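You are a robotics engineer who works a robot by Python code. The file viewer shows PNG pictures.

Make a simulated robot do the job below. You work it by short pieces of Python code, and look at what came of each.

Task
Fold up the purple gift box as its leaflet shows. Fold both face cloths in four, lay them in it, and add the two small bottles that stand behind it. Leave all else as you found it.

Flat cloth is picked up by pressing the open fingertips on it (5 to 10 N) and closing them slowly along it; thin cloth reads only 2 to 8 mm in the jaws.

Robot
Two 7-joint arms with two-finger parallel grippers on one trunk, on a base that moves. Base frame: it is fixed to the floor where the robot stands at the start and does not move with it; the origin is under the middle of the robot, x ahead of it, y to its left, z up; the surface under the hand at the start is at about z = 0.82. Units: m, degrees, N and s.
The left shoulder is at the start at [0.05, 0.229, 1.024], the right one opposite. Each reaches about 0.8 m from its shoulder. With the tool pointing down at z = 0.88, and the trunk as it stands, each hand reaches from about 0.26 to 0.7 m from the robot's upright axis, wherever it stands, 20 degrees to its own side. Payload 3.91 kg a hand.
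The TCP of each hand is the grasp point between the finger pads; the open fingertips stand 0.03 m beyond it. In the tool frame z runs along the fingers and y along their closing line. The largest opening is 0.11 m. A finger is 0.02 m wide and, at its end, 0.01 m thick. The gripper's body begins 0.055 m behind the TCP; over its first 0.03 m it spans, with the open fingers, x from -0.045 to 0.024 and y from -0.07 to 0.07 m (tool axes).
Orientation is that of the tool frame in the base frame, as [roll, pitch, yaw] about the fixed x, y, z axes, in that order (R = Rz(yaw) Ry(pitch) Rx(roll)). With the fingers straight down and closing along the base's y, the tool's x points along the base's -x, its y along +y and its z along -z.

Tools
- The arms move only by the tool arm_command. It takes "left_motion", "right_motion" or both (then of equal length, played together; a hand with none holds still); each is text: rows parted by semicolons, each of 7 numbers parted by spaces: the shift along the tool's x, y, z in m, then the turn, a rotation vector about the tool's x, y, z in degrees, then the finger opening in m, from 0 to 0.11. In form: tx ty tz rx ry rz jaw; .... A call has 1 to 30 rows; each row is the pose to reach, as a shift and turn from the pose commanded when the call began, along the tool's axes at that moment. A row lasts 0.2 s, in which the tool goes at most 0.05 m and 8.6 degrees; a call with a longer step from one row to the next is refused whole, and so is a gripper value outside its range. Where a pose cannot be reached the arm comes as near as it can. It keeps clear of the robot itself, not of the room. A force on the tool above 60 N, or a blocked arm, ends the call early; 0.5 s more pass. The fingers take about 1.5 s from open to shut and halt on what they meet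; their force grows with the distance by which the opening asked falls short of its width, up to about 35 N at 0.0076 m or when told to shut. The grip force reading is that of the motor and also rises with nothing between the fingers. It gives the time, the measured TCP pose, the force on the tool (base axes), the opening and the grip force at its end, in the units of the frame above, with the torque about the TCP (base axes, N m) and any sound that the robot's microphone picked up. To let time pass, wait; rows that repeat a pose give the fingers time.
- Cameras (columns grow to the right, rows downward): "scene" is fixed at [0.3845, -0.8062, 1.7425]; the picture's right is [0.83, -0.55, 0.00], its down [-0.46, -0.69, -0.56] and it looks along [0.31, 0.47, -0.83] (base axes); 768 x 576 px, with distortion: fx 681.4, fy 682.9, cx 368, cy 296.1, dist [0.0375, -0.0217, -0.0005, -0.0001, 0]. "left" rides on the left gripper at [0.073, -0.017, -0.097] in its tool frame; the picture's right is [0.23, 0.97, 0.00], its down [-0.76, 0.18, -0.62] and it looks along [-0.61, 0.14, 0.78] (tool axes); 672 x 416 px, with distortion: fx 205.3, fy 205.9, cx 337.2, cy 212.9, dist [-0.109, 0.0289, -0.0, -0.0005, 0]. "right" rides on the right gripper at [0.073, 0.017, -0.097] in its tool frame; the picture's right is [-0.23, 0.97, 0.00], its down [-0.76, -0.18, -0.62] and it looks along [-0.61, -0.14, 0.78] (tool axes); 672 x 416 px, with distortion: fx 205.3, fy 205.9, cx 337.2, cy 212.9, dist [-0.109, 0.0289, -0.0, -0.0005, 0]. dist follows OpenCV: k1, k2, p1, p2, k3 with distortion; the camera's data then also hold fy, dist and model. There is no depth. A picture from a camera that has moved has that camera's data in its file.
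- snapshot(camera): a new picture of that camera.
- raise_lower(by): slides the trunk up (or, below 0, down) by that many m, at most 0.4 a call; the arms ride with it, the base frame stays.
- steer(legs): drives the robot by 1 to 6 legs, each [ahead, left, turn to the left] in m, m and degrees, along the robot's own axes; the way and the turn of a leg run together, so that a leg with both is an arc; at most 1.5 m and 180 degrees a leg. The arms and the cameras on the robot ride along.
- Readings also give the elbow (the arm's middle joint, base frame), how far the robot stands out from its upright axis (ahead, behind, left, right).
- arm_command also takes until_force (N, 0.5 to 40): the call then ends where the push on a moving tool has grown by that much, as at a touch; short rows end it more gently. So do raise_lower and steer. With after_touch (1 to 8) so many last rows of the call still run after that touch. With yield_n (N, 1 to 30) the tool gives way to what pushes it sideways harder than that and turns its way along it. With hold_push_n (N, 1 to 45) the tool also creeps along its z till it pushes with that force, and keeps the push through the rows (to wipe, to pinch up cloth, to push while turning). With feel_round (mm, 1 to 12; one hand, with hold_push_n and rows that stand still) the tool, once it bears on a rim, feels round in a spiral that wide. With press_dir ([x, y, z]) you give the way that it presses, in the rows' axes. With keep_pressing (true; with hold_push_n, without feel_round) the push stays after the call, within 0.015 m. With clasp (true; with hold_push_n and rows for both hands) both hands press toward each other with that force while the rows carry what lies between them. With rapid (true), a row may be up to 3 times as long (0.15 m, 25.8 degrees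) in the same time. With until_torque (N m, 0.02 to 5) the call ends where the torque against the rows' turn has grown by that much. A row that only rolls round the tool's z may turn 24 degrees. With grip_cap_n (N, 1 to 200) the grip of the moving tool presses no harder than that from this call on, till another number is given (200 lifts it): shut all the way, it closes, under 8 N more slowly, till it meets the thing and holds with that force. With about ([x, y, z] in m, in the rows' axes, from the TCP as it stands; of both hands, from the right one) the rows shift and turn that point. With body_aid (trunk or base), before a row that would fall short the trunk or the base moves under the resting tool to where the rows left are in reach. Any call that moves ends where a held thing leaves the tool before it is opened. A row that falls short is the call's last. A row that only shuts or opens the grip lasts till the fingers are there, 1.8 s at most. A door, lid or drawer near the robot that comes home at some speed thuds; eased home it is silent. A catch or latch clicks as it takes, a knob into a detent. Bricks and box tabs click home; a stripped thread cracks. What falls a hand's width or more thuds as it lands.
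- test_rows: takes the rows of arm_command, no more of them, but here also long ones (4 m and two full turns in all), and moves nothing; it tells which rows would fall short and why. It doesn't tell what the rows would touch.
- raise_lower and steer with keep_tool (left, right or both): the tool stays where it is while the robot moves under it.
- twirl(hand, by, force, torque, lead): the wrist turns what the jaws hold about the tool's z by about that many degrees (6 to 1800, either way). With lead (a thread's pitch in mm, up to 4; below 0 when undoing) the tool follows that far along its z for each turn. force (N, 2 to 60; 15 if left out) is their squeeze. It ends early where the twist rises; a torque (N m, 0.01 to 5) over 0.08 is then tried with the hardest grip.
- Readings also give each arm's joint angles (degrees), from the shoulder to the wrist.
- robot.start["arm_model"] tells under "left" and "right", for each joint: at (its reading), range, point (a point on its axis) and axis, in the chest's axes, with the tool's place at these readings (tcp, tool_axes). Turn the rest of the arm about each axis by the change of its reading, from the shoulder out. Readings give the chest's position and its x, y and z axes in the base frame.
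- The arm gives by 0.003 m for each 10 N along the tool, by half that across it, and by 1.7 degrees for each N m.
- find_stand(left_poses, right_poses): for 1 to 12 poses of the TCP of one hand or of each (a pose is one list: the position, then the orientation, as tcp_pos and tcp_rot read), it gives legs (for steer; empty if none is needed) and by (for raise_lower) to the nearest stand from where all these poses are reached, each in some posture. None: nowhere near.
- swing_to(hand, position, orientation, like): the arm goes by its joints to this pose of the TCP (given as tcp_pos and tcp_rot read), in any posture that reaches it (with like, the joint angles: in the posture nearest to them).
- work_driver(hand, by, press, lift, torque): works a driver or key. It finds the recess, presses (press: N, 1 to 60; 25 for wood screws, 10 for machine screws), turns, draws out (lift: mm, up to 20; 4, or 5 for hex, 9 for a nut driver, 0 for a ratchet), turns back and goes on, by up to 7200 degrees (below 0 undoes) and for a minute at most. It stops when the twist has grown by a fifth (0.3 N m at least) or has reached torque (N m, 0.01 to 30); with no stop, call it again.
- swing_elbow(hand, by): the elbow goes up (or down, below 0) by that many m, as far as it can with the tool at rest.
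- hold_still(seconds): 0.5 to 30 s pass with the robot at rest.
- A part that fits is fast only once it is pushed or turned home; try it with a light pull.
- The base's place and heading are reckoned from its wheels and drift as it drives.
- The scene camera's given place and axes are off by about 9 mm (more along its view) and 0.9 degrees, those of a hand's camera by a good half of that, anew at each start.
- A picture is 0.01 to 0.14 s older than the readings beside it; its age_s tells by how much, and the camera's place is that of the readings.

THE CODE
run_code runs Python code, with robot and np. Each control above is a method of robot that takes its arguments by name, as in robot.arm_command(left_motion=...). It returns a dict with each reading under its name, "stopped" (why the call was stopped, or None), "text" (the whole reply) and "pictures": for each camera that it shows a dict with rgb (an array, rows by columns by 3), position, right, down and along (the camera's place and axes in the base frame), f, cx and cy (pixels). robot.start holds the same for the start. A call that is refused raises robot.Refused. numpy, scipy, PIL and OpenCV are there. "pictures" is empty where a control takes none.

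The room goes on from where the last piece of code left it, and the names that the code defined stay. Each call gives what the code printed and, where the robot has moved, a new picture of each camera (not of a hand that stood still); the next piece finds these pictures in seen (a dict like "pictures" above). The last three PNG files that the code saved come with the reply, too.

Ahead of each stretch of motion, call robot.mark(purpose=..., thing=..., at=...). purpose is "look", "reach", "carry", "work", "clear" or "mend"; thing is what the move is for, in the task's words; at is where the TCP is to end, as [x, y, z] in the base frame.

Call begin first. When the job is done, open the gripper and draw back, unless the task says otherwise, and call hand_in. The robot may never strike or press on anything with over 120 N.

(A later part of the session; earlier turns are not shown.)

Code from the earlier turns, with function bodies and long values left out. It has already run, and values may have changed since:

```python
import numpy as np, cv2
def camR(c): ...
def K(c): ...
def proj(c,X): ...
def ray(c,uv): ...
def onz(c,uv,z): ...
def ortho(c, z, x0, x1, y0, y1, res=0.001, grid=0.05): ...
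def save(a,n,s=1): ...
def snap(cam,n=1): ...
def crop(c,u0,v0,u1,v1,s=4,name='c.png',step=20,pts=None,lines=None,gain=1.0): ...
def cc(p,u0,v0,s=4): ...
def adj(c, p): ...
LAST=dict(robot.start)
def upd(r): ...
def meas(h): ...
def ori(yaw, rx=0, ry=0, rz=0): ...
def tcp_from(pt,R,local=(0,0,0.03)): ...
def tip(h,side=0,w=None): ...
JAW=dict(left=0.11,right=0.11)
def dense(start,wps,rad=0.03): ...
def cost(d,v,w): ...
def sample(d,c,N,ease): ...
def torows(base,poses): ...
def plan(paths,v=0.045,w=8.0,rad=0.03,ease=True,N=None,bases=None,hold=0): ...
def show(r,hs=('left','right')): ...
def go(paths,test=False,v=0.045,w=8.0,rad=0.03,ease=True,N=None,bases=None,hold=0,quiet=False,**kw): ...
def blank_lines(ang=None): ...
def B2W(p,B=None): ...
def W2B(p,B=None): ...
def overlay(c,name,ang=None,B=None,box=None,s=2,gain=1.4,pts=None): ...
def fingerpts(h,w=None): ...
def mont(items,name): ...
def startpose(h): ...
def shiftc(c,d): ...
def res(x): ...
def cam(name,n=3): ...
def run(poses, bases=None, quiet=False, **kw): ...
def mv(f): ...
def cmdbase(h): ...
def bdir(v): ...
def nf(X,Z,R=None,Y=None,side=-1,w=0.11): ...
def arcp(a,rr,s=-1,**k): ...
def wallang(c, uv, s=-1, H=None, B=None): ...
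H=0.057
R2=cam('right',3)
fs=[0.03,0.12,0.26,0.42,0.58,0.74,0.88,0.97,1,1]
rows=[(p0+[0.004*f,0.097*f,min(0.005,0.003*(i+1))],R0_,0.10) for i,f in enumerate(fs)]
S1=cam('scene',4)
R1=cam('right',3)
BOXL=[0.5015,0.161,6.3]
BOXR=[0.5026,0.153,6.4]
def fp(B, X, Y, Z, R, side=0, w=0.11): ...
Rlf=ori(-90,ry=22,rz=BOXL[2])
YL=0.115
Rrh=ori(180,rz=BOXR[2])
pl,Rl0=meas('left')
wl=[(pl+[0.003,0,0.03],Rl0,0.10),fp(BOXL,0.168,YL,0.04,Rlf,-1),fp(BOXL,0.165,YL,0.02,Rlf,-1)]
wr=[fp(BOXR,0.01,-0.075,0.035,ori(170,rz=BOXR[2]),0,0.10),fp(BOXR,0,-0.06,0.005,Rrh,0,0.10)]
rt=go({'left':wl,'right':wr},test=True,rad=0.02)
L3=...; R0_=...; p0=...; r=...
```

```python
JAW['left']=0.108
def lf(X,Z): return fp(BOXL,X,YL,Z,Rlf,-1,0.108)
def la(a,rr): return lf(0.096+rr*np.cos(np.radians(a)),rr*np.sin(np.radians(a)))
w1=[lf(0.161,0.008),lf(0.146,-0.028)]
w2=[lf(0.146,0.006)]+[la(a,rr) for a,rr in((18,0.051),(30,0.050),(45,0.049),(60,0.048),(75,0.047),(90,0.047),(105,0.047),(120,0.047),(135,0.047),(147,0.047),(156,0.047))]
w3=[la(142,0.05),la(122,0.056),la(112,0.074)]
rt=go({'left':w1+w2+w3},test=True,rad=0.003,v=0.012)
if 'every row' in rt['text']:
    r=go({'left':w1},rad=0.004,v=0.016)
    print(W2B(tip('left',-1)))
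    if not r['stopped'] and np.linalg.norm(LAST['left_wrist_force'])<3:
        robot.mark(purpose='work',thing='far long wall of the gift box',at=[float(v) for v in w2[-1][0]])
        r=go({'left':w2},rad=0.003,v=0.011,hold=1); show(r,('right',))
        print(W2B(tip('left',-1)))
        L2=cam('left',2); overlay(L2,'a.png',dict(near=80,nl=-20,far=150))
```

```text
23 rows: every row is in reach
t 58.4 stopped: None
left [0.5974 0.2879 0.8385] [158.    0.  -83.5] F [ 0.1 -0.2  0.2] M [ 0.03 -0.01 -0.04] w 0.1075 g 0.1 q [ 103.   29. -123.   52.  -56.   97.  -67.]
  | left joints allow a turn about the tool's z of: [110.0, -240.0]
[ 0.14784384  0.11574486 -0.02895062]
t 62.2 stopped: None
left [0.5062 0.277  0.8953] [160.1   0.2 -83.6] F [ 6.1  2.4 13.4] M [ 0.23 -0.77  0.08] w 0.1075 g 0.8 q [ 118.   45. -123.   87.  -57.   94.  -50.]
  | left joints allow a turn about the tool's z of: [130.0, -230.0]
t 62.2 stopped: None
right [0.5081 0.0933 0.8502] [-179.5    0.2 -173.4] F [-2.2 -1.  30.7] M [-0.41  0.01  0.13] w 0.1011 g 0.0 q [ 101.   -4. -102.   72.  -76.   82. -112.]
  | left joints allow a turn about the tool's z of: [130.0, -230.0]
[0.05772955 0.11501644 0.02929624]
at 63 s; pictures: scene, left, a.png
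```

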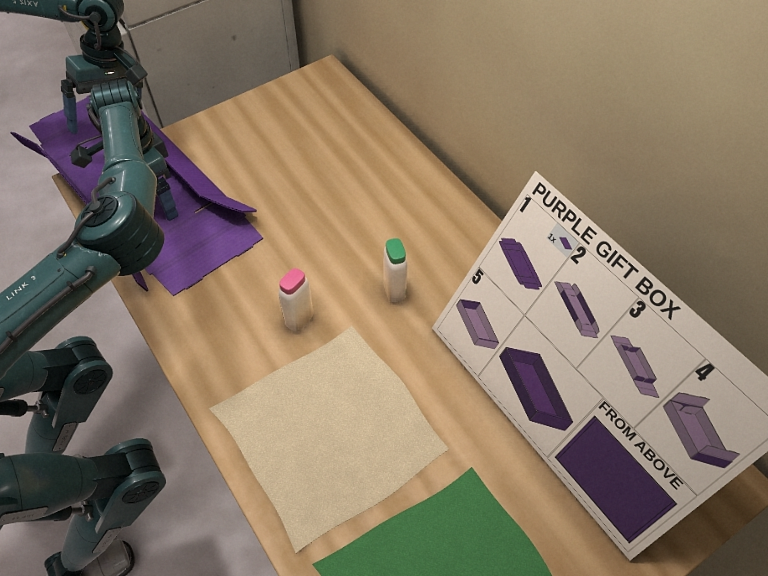

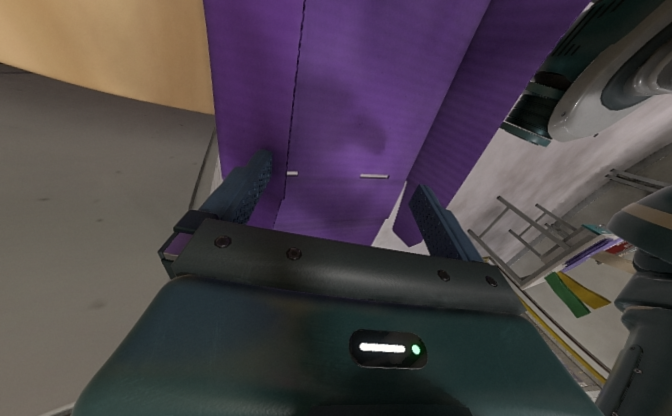

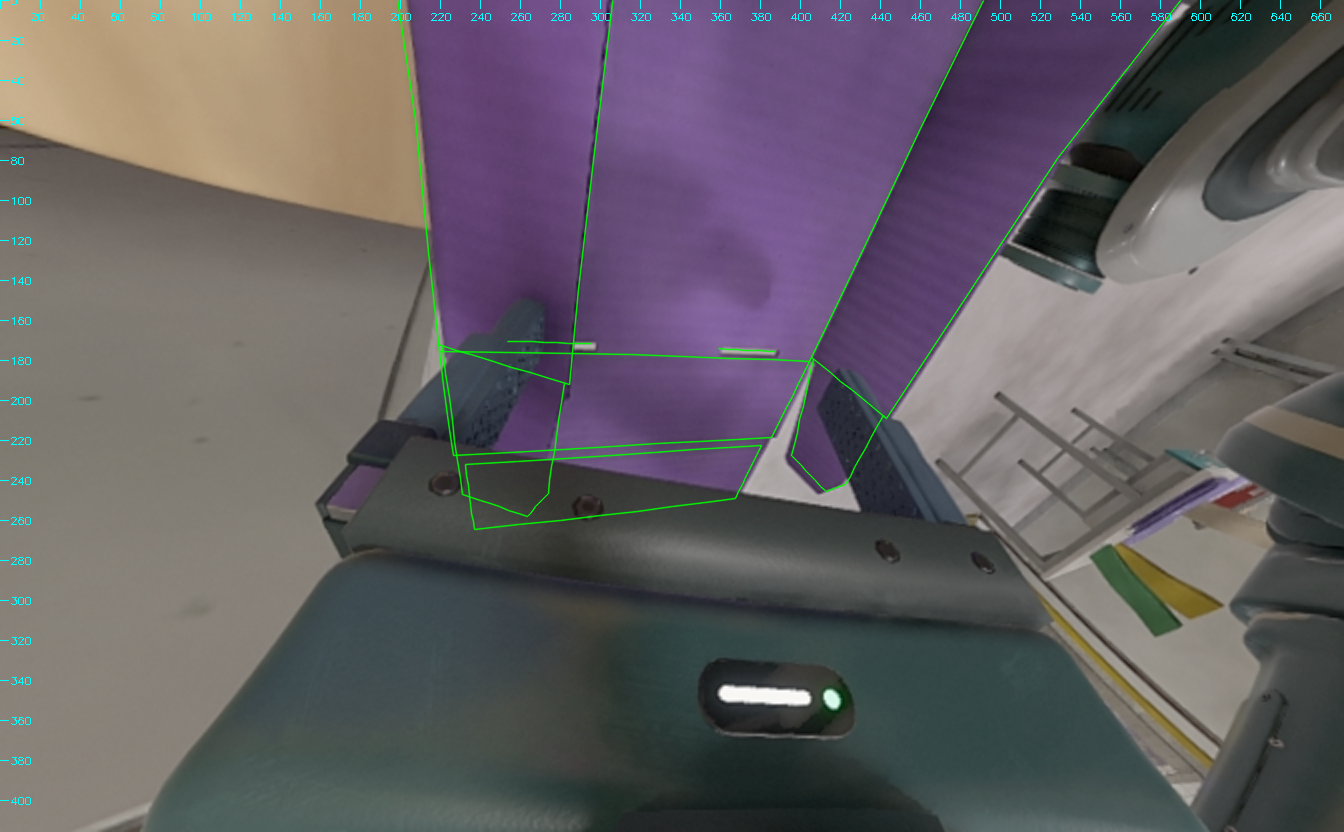

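```python
Rv=ori(-90,rz=BOXL[2])
w4=w3+[fp(BOXL,0.08,0.14,0.088,ori(-90,ry=10,rz=BOXL[2]),0,0.05),fp(BOXL,0.155,0.172,0.078,Rv,0,0.0)]
rt=go({'left':w4},test=True,rad=0.01,v=0.02,bases={'left':meas('left')})
robot.mark(purpose='reach',thing='far left ear of the gift box',at=[float(v) for v in w4[-1][0]])
r=go({'left':w4},rad=0.01,v=0.022,bases={'left':w2[-1][:2]})
L2=cam('left',2); overlay(L2,'a.png',dict(near=80,nl=-20,far=78,fl=-20))
S1=cam('scene',3); overlay(S1,'b.png',dict(near=80,nl=-20,nr=-20,far=78,fl=-20,fr=-20),box=(0,40,320,320),s=4)
```

```text
11 rows: every row is in reach
t 65.8 stopped: None
left [0.6366 0.3481 0.9284] [-179.9    0.2  -83.9] F [ 0.1 -0.3 -0.1] M [0.04 0.   0.  ] w 0.0 g 27.2 q [ 114.   39. -120.   59.  -67.   88.  -69.]
  | left joints allow a turn about the tool's z of: [100.0, -240.0]
at 66 s; pictures: scene, left, a.png, b.png
```

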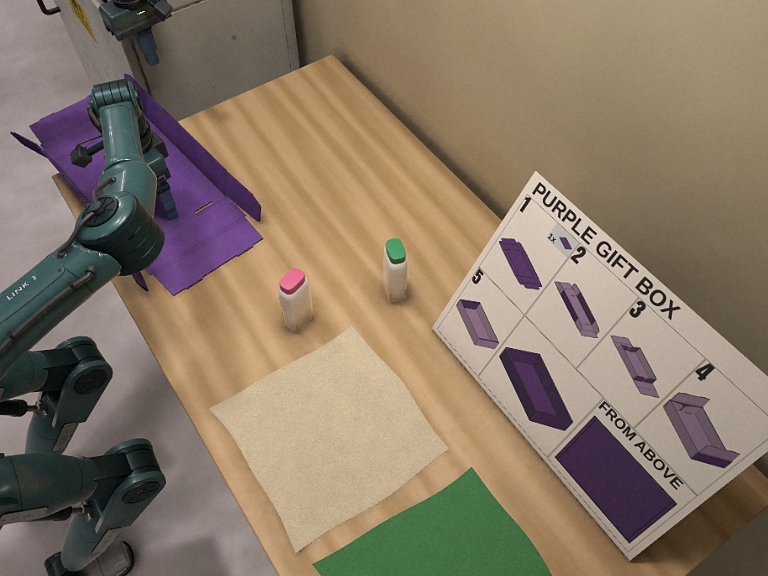

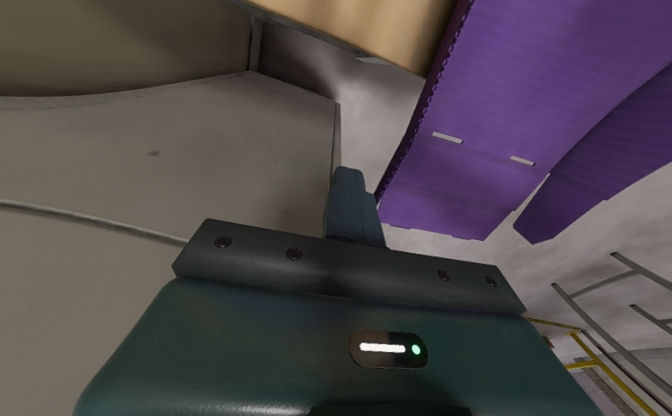

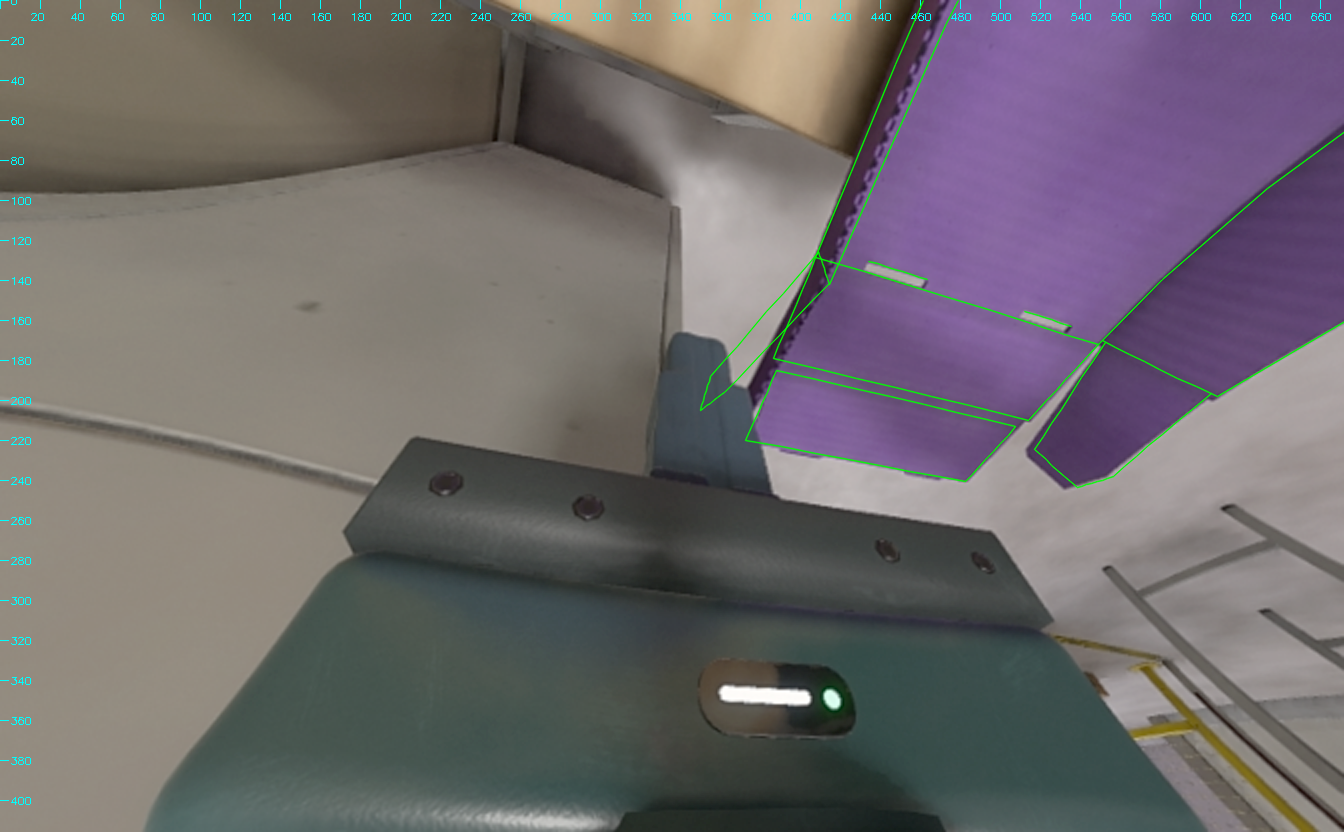

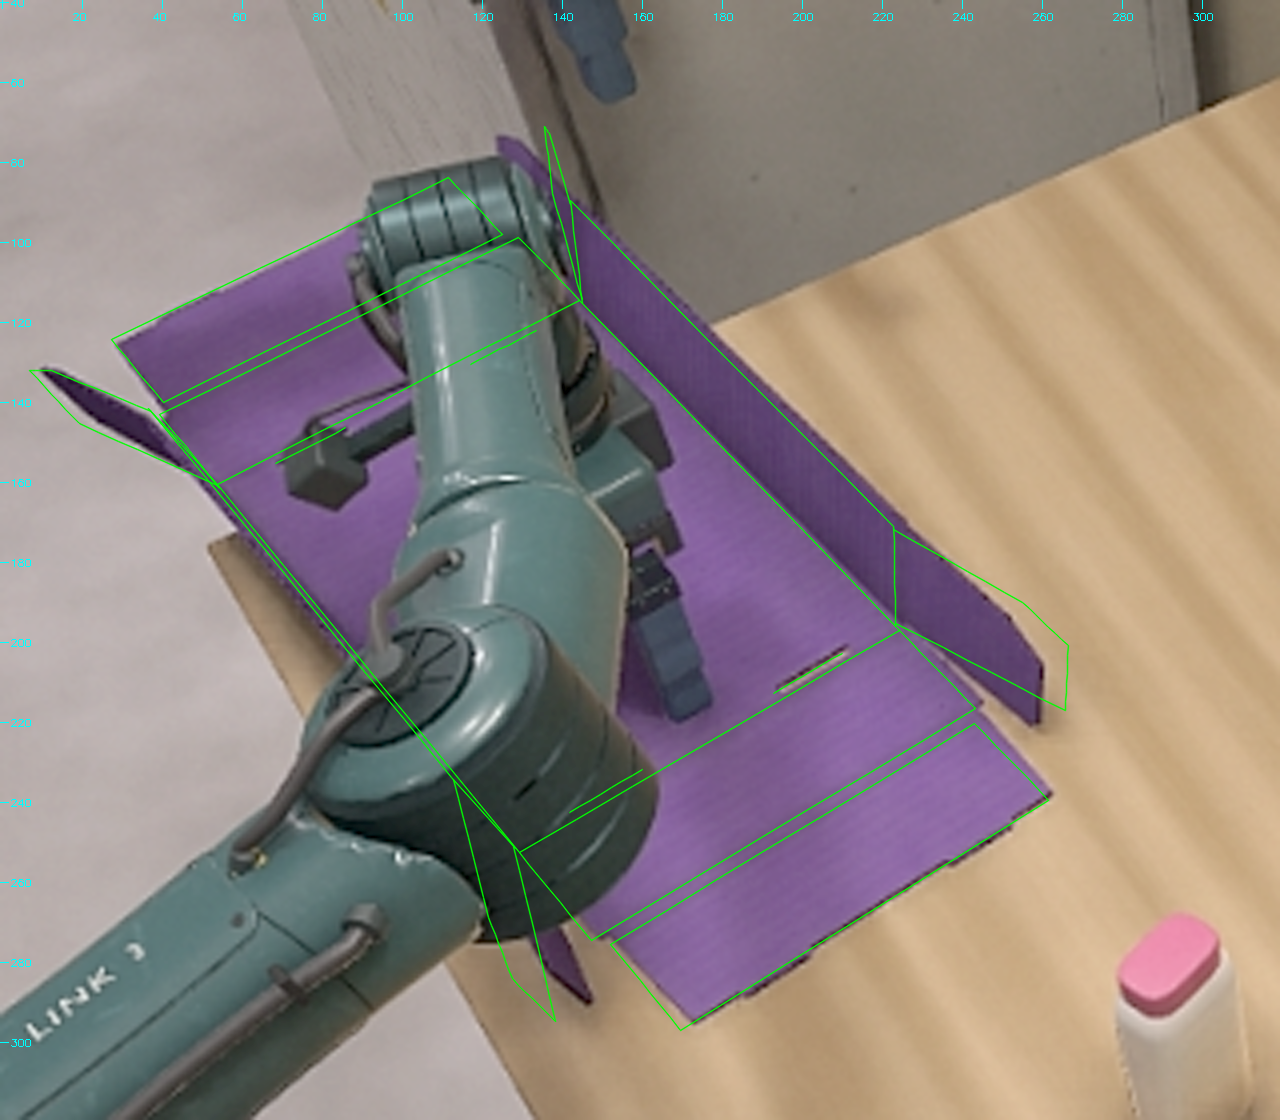

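```python
def earxy(sx,sy,ph,rho=0.06,xh=0.105,a=0.017,b=0.0105):
    f=np.radians(ph); h=a*abs(np.cos(f))+b*abs(np.sin(f))+0.0015
    return sx*(xh-rho*np.sin(f)+h*np.cos(f)), sy*(0.1385+rho*np.cos(f)+h*np.sin(f))
def earsweep(B,yaw,sx,sy,phs,lean=15,Z=0.026,rho=0.06,**k):
    out=[]
    for ph in phs:
        X,Y=earxy(sx,sy,ph,rho,**k); ln=lean*np.clip((ph-30)/110,0,1)
        out.append(fp(B,X,Y,Z,ori(yaw,rx=-sy*ln,rz=B[2]),0,0.0))
    return out
def raised(wp,dz,d=(0,0,0)): return (wp[0]+bdir(d)+[0,0,dz],wp[1],wp[2])
sw=earsweep(BOXL,-90,1,1,[-14,0,20,40,60,80,100,120,140,152,162])
print(sw[-1][1].apply([0,0,1]))
w5=[raised(sw[0],0.02,(0.004,0,0))]+sw
rt=go({'left':w5},test=True,rad=0.005,v=0.02)
if 'every row' in rt['text']:
    robot.mark(purpose='work',thing='far left ear of the gift box',at=[float(v) for v in w5[-1][0]])
    r=go({'left':w5},rad=0.006,v=0.02,hold=1)
    print(W2B(tip('left')))
    L2=cam('left',2); overlay(L2,'a.png',dict(near=80,nl=-17,far=77,fl=160))
```

```text
[ 0.02840133 -0.25725603 -0.96592583]
14 rows: every row is in reach
t 69.1 stopped: None
left [0.5569 0.2628 0.8744] [179.9 -14.9 -83.5] F [-0.4  0.3 -0.1] M [-0.02  0.01  0.  ] w 0.0 g 26.7 q [ 113.   53. -117.   92.  -64.   72.  -52.]
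  | left joints allow a turn about the tool's z of: [120.0, -230.0]
[0.06621096 0.08739184 0.02590876]
at 69 s; pictures: scene, left, a.png
```

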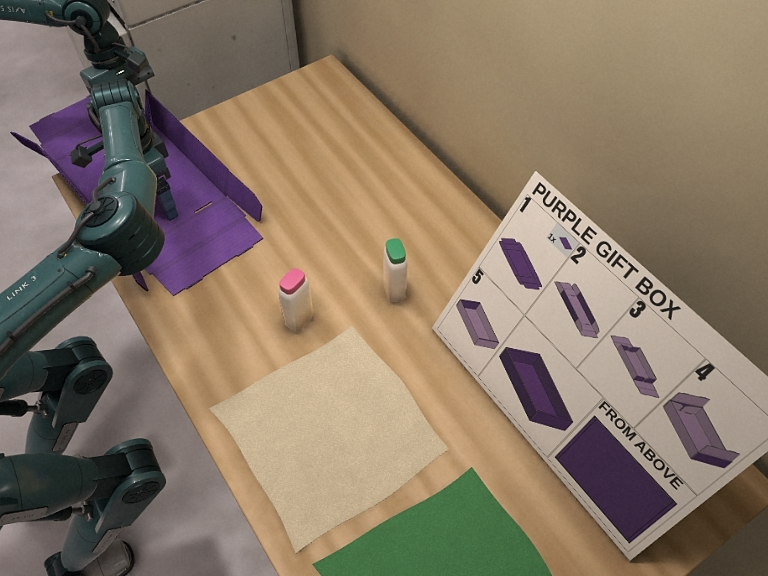

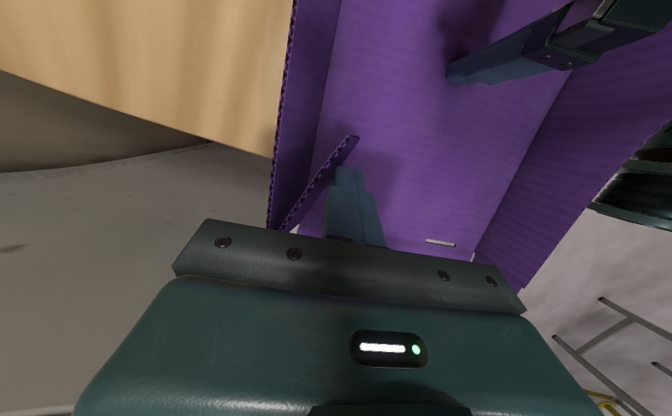

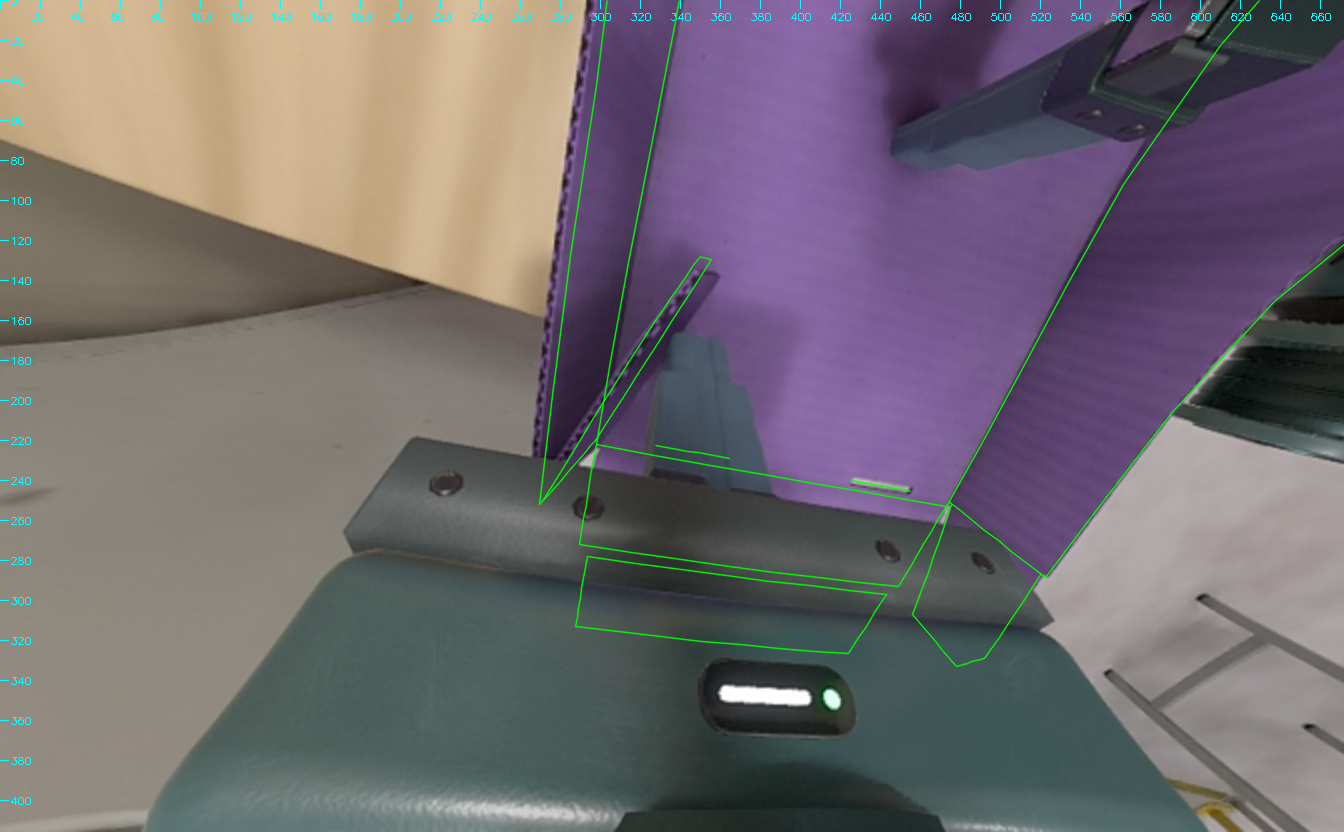

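```python
sw=earsweep(BOXL,-90,-1,1,[-30,-15,0,20,40,60,80,100,120,140,152,162])
w6=[fp(BOXL,0.05,0.097,0.06,ori(-90,rx=-14,rz=BOXL[2]),0,0.0),fp(BOXL,0.02,0.11,0.09,ori(-90,rx=-10,rz=BOXL[2]),0,0.0),raised(sw[0],0.055,(0.005,0,0))]
rt=go({'left':w6+sw},test=True,rad=0.01,v=0.02)
if 'every row' in rt['text']:
    robot.mark(purpose='reach',thing='near left ear of the gift box',at=[float(v) for v in sw[0][0]])
    r=go({'left':w6},rad=0.015,v=0.035)
    L2=cam('left',2); overlay(L2,'a.png',dict(near=80,nl=-17,far=76,fl=80))
    S1=cam('scene',3); overlay(S1,'b.png',dict(near=80,nl=-17,nr=-13,far=76,fl=80,fr=-5),box=(0,40,320,320),s=4)
```

```text
28 rows: every row is in reach
t 71.3 stopped: None
left [0.3338 0.3248 0.9297] [-179.7   -0.4  -83.7] F [ 0.1 -0.2  0. ] M [0.04 0.01 0.  ] w 0.0 g 27.3 q [ 135.   88. -113.  136.  -72.  104.  -33.]
  | left joints allow a turn about the tool's z of: [130.0, -200.0]
at 71 s; pictures: scene, left, a.png, b.png
```

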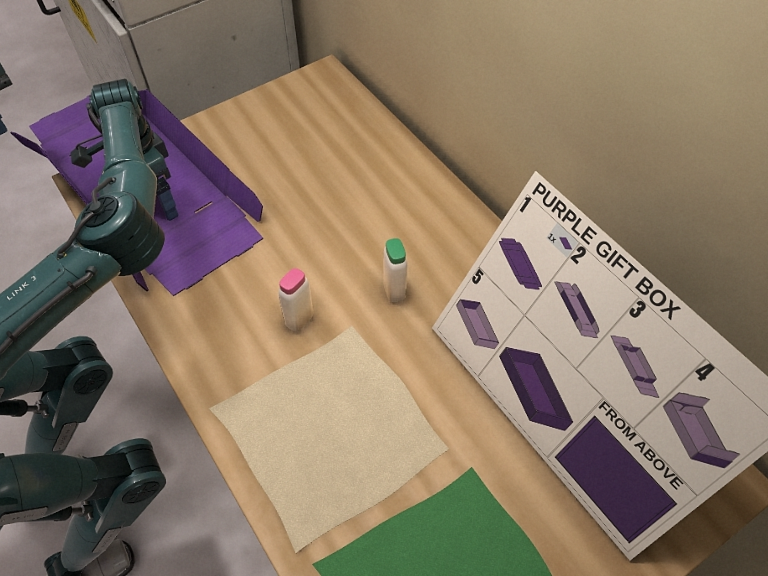

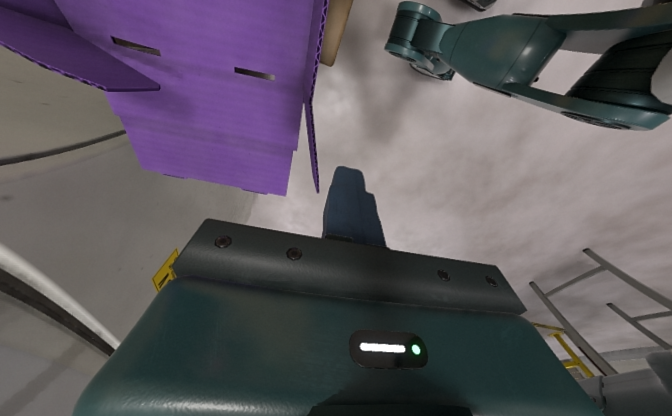

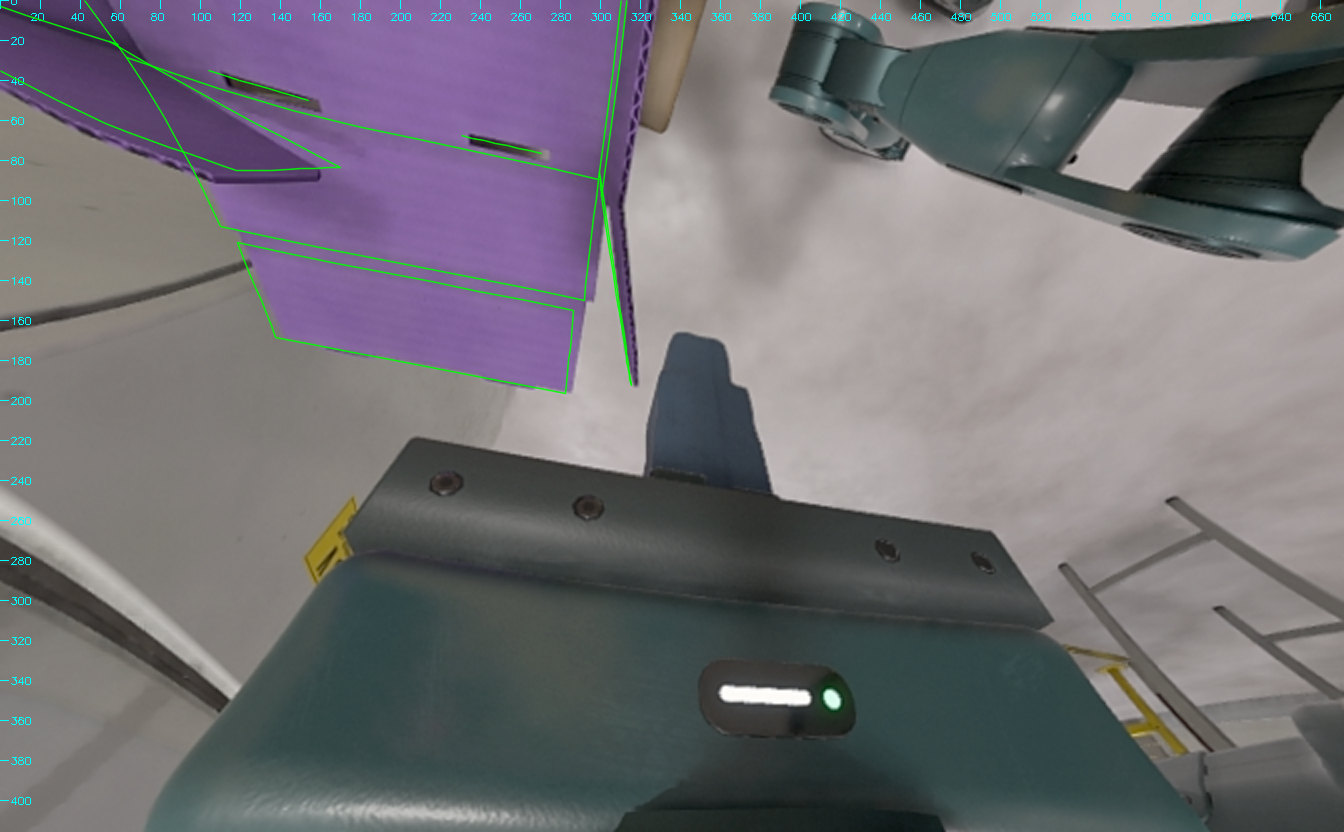

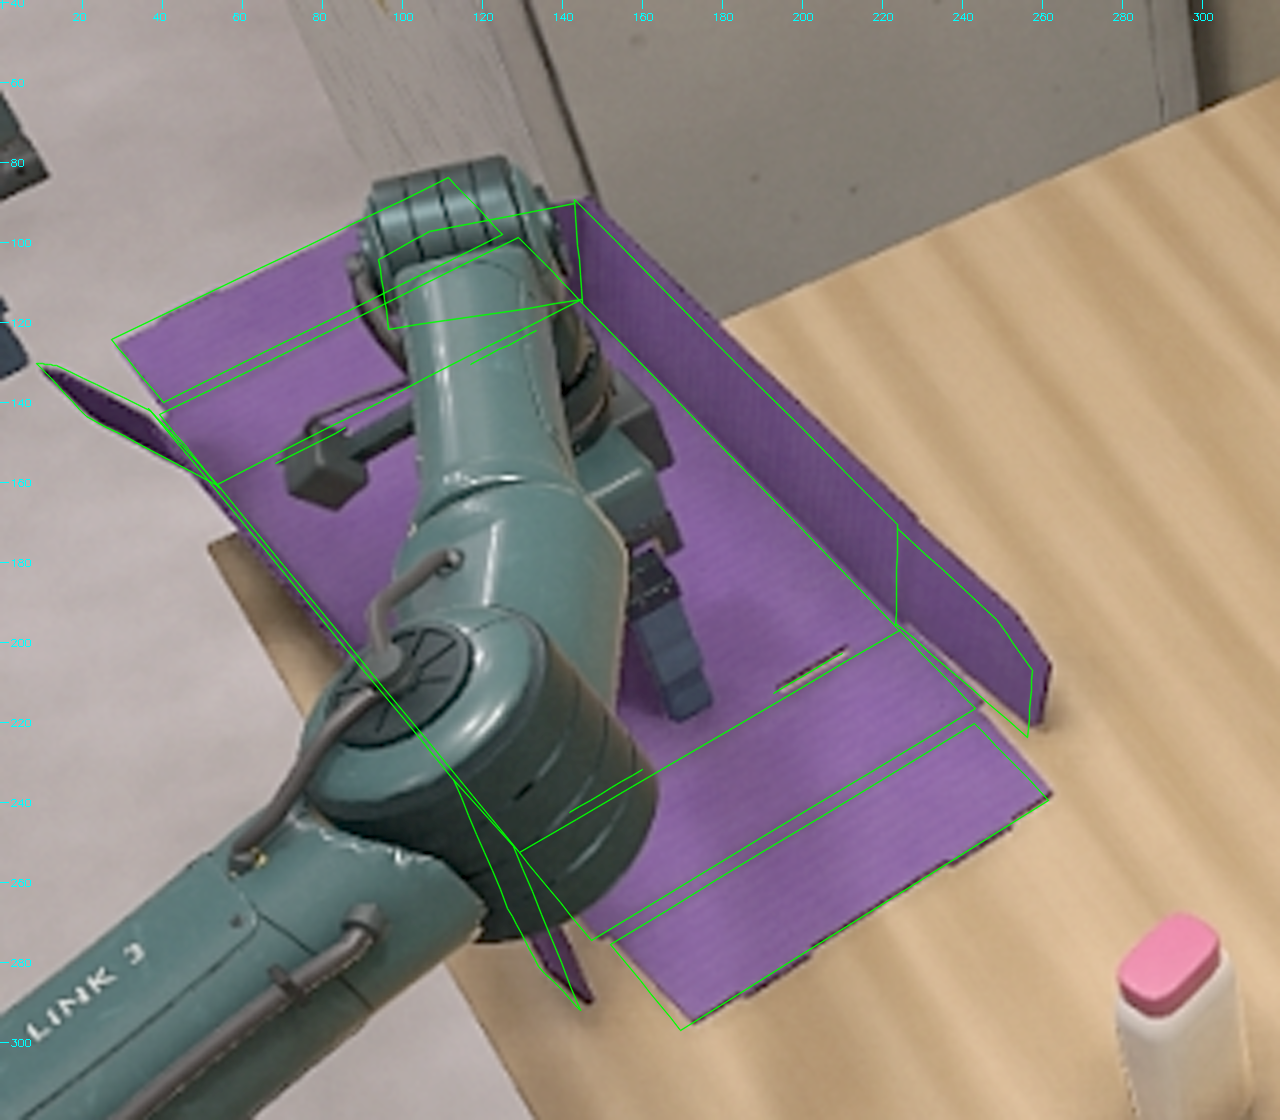

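```python
print(wallang(L2,(313,100),-1),wallang(L2,(326,10),-1))
sw=earsweep(BOXL,-90,-1,1,[-28,-15,0,20,40,60,80,100,120,140,152,162],xh=0.106)
robot.mark(purpose='work',thing='near left ear of the gift box',at=[float(v) for v in sw[-1][0]])
r=go({'left':[raised(sw[0],0.015)]+sw},rad=0.006,v=0.022,hold=1)
L2=cam('left',1); overlay(L2,'a.png',dict(near=74,nl=157,far=71,fl=80))
w6=[fp(BOXL,-0.05,0.097,0.06,ori(-90,rx=-14,rz=BOXL[2]),0,0.0),fp(BOXL,-0.02,0.10,0.09,ori(-90,rx=-14,rz=BOXL[2]),0,0.0)]
robot.mark(purpose='clear',thing='near left ear of the gift box',at=[float(v) for v in w6[-1][0]])
r=go({'left':w6},rad=0.015,v=0.03)
L3=cam('left',2); overlay(L3,'b.png',dict(near=74,nl=80,far=71,fl=80))
```

```text
[70.9, -80.0] [72.0, -81.9]
t 74.3 stopped: None
left [0.4235 0.2487 0.8742] [179.7 -14.8 -83.6] F [ 0.3  0.5 -0.6] M [0.01 0.01 0.01] w 0.0 g 27.4 q [ 124.   70. -122.  124.  -72.   72.  -35.]
  | left joints allow a turn about the tool's z of: [130.0, -210.0]
t 75.6 stopped: None
left [0.4701 0.2647 0.9387] [179.9 -14.2 -83.7] F [-0.1  0.1 -0.4] M [-0.02  0.    0.01] w 0.0 g 27.5 q [ 126.   65. -116.  111.  -64.   81.  -41.]
  | left joints allow a turn about the tool's z of: [130.0, -220.0]
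at 76 s; pictures: scene, left, a.png, b.png
```

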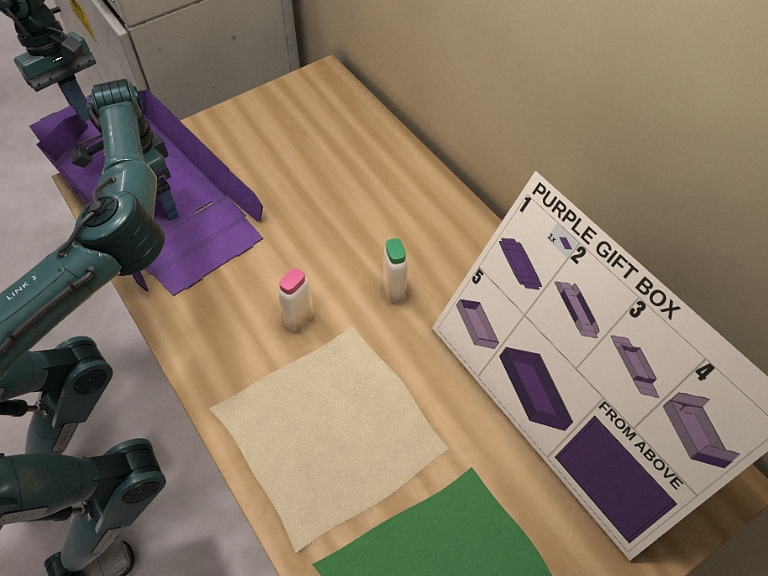

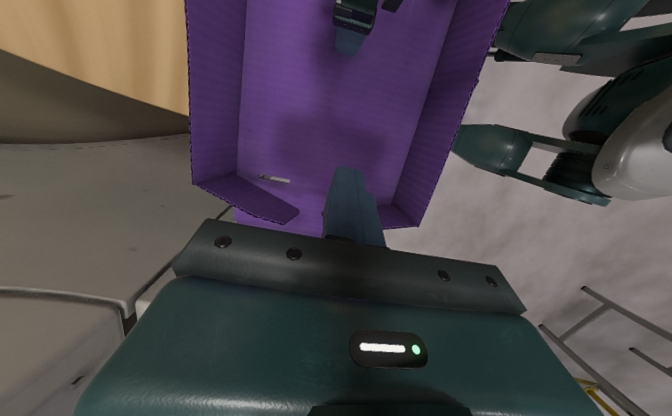

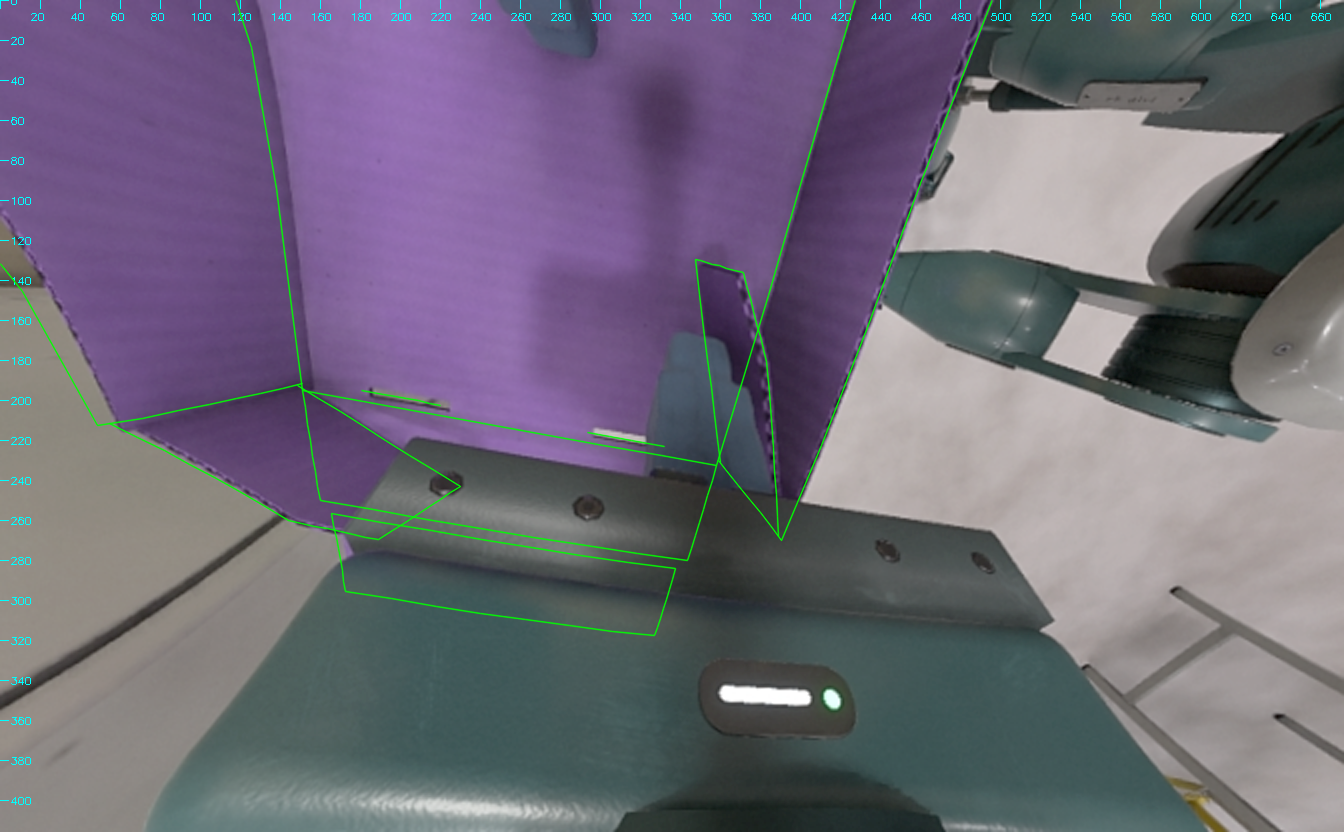

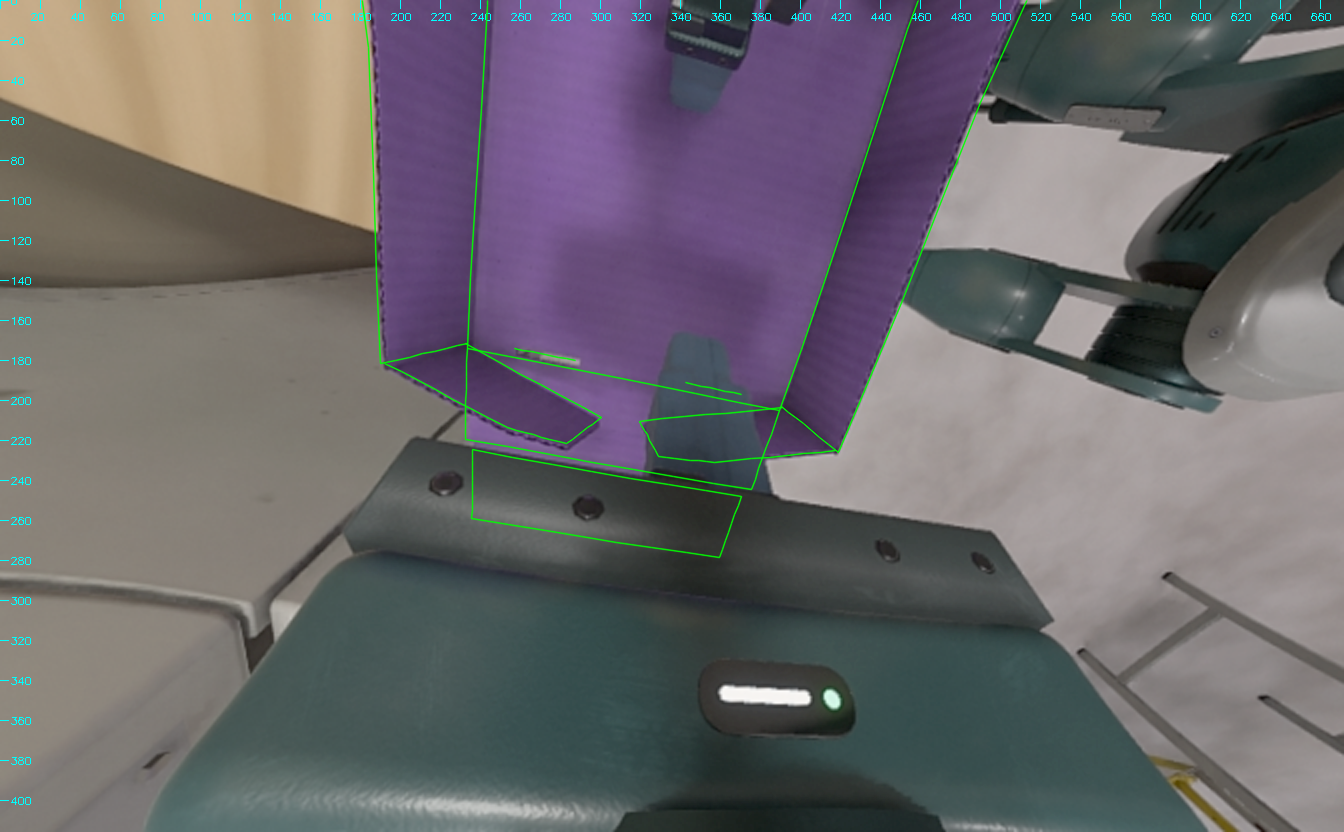

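```python
Rlh=ori(180,rx=0.6,rz=BOXL[2])
wl=[fp(BOXL,-0.005,0.085,0.075,ori(205,rz=BOXL[2]),0,0.06),fp(BOXL,0,0.074,0.04,Rlh,0,0.09),fp(BOXL,0,0.074,0.006,Rlh,0,0.09)]
def earsweepR(sx,phs,Z=0.026):
    out=[]
    for ph in phs:
        X,Y=earxy(sx,-1,ph,0.06,0.107,0.011,0.016); ln=10*np.clip((ph-30)/110,0,1); fw=-8*np.clip((90-ph)/90,0,1)*(sx>0)
        out.append(fp(BOXR,X,Y,Z,ori(180,rx=ln,ry=fw,rz=BOXR[2]),0,0.0))
    return out
swf=earsweepR(1,[-20,0,20,40,60,80,100,120,140,152,162]); swn=earsweepR(-1,[-28,-14,0,20,40,60,80,100,120,140,152,162])
pr,Rr0=meas('right')
wr=[(pr+[0,-0.01,0.05],Rr0,0.08),fp(BOXR,0.05,-0.12,0.088,ori(180,ry=-4,rz=BOXR[2]),0,0.03),raised(swf[0],0.055)]
rt=go({'left':wl,'right':wr},test=True,rad=0.02); rt2=go({'right':wr+swf+[raised(swf[-1],0.06),raised(swn[0],0.06)]+swn},test=True,rad=0.005)
if 'every row' in rt['text']:
    robot.mark(purpose='reach',thing='far right ear of the gift box',at=[float(v) for v in swf[0][0]])
    r=go({'left':wl,'right':wr},rad=0.02,v=0.03,bases={'right':cmdbase('right')})
    p0,R0_=meas('left')
    r=run({'left':[(p0,R0_,0.09)]*5},hold_push_n=20,press=[0,0,-1],keep_pressing=True)
    R2=cam('right',2); BOX=BOXR; overlay(R2,'a.png',dict(near=73,nl=80,far=72,fl=80,fr=-7,nr=-13))
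    L2=cam('left',2); overlay(L2,'b.png',dict(near=73,nl=80,far=72,fl=80,fr=-7,nr=-13),B=BOXL)
```

```text
14 rows: every row is in reach
26 rows: every row is in reach
t 78.9 stopped: None
left [0.4956 0.2355 0.8532] [ 1.794e+02 -1.000e-01 -1.737e+02] F [0.  0.2 0.1] M [-0.01  0.01  0.  ] w 0.0889 g 0.1 q [ 114.   51. -116.  109.  -78.   79. -120.]
right [ 0.6637 -0.0187  0.9216] [-179.8    7.4 -173.5] F [ 0.1  0.  -0.9] M [-0.03  0.    0.02] w 0.0 g 27.2 q [ 103.    1. -100.   46.  -79.   87. -142.]
  | left joints allow a turn about the tool's z of: [50.0, -300.0] | right joints allow a turn about the tool's z of: [320.0, -30.0]
t 80.2 stopped: None
left [0.4951 0.2351 0.8503] [ 179.7    0.2 -173.7] F [-0.7  2.6 18.9] M [-0.15  0.1   0.  ] w 0.0885 g 0.1 q [ 113.   51. -116.  109.  -79.   78. -120.]
  | left joints allow a turn about the tool's z of: [50.0, -300.0]
at 80 s; pictures: scene, right, left, a.png, b.png
```

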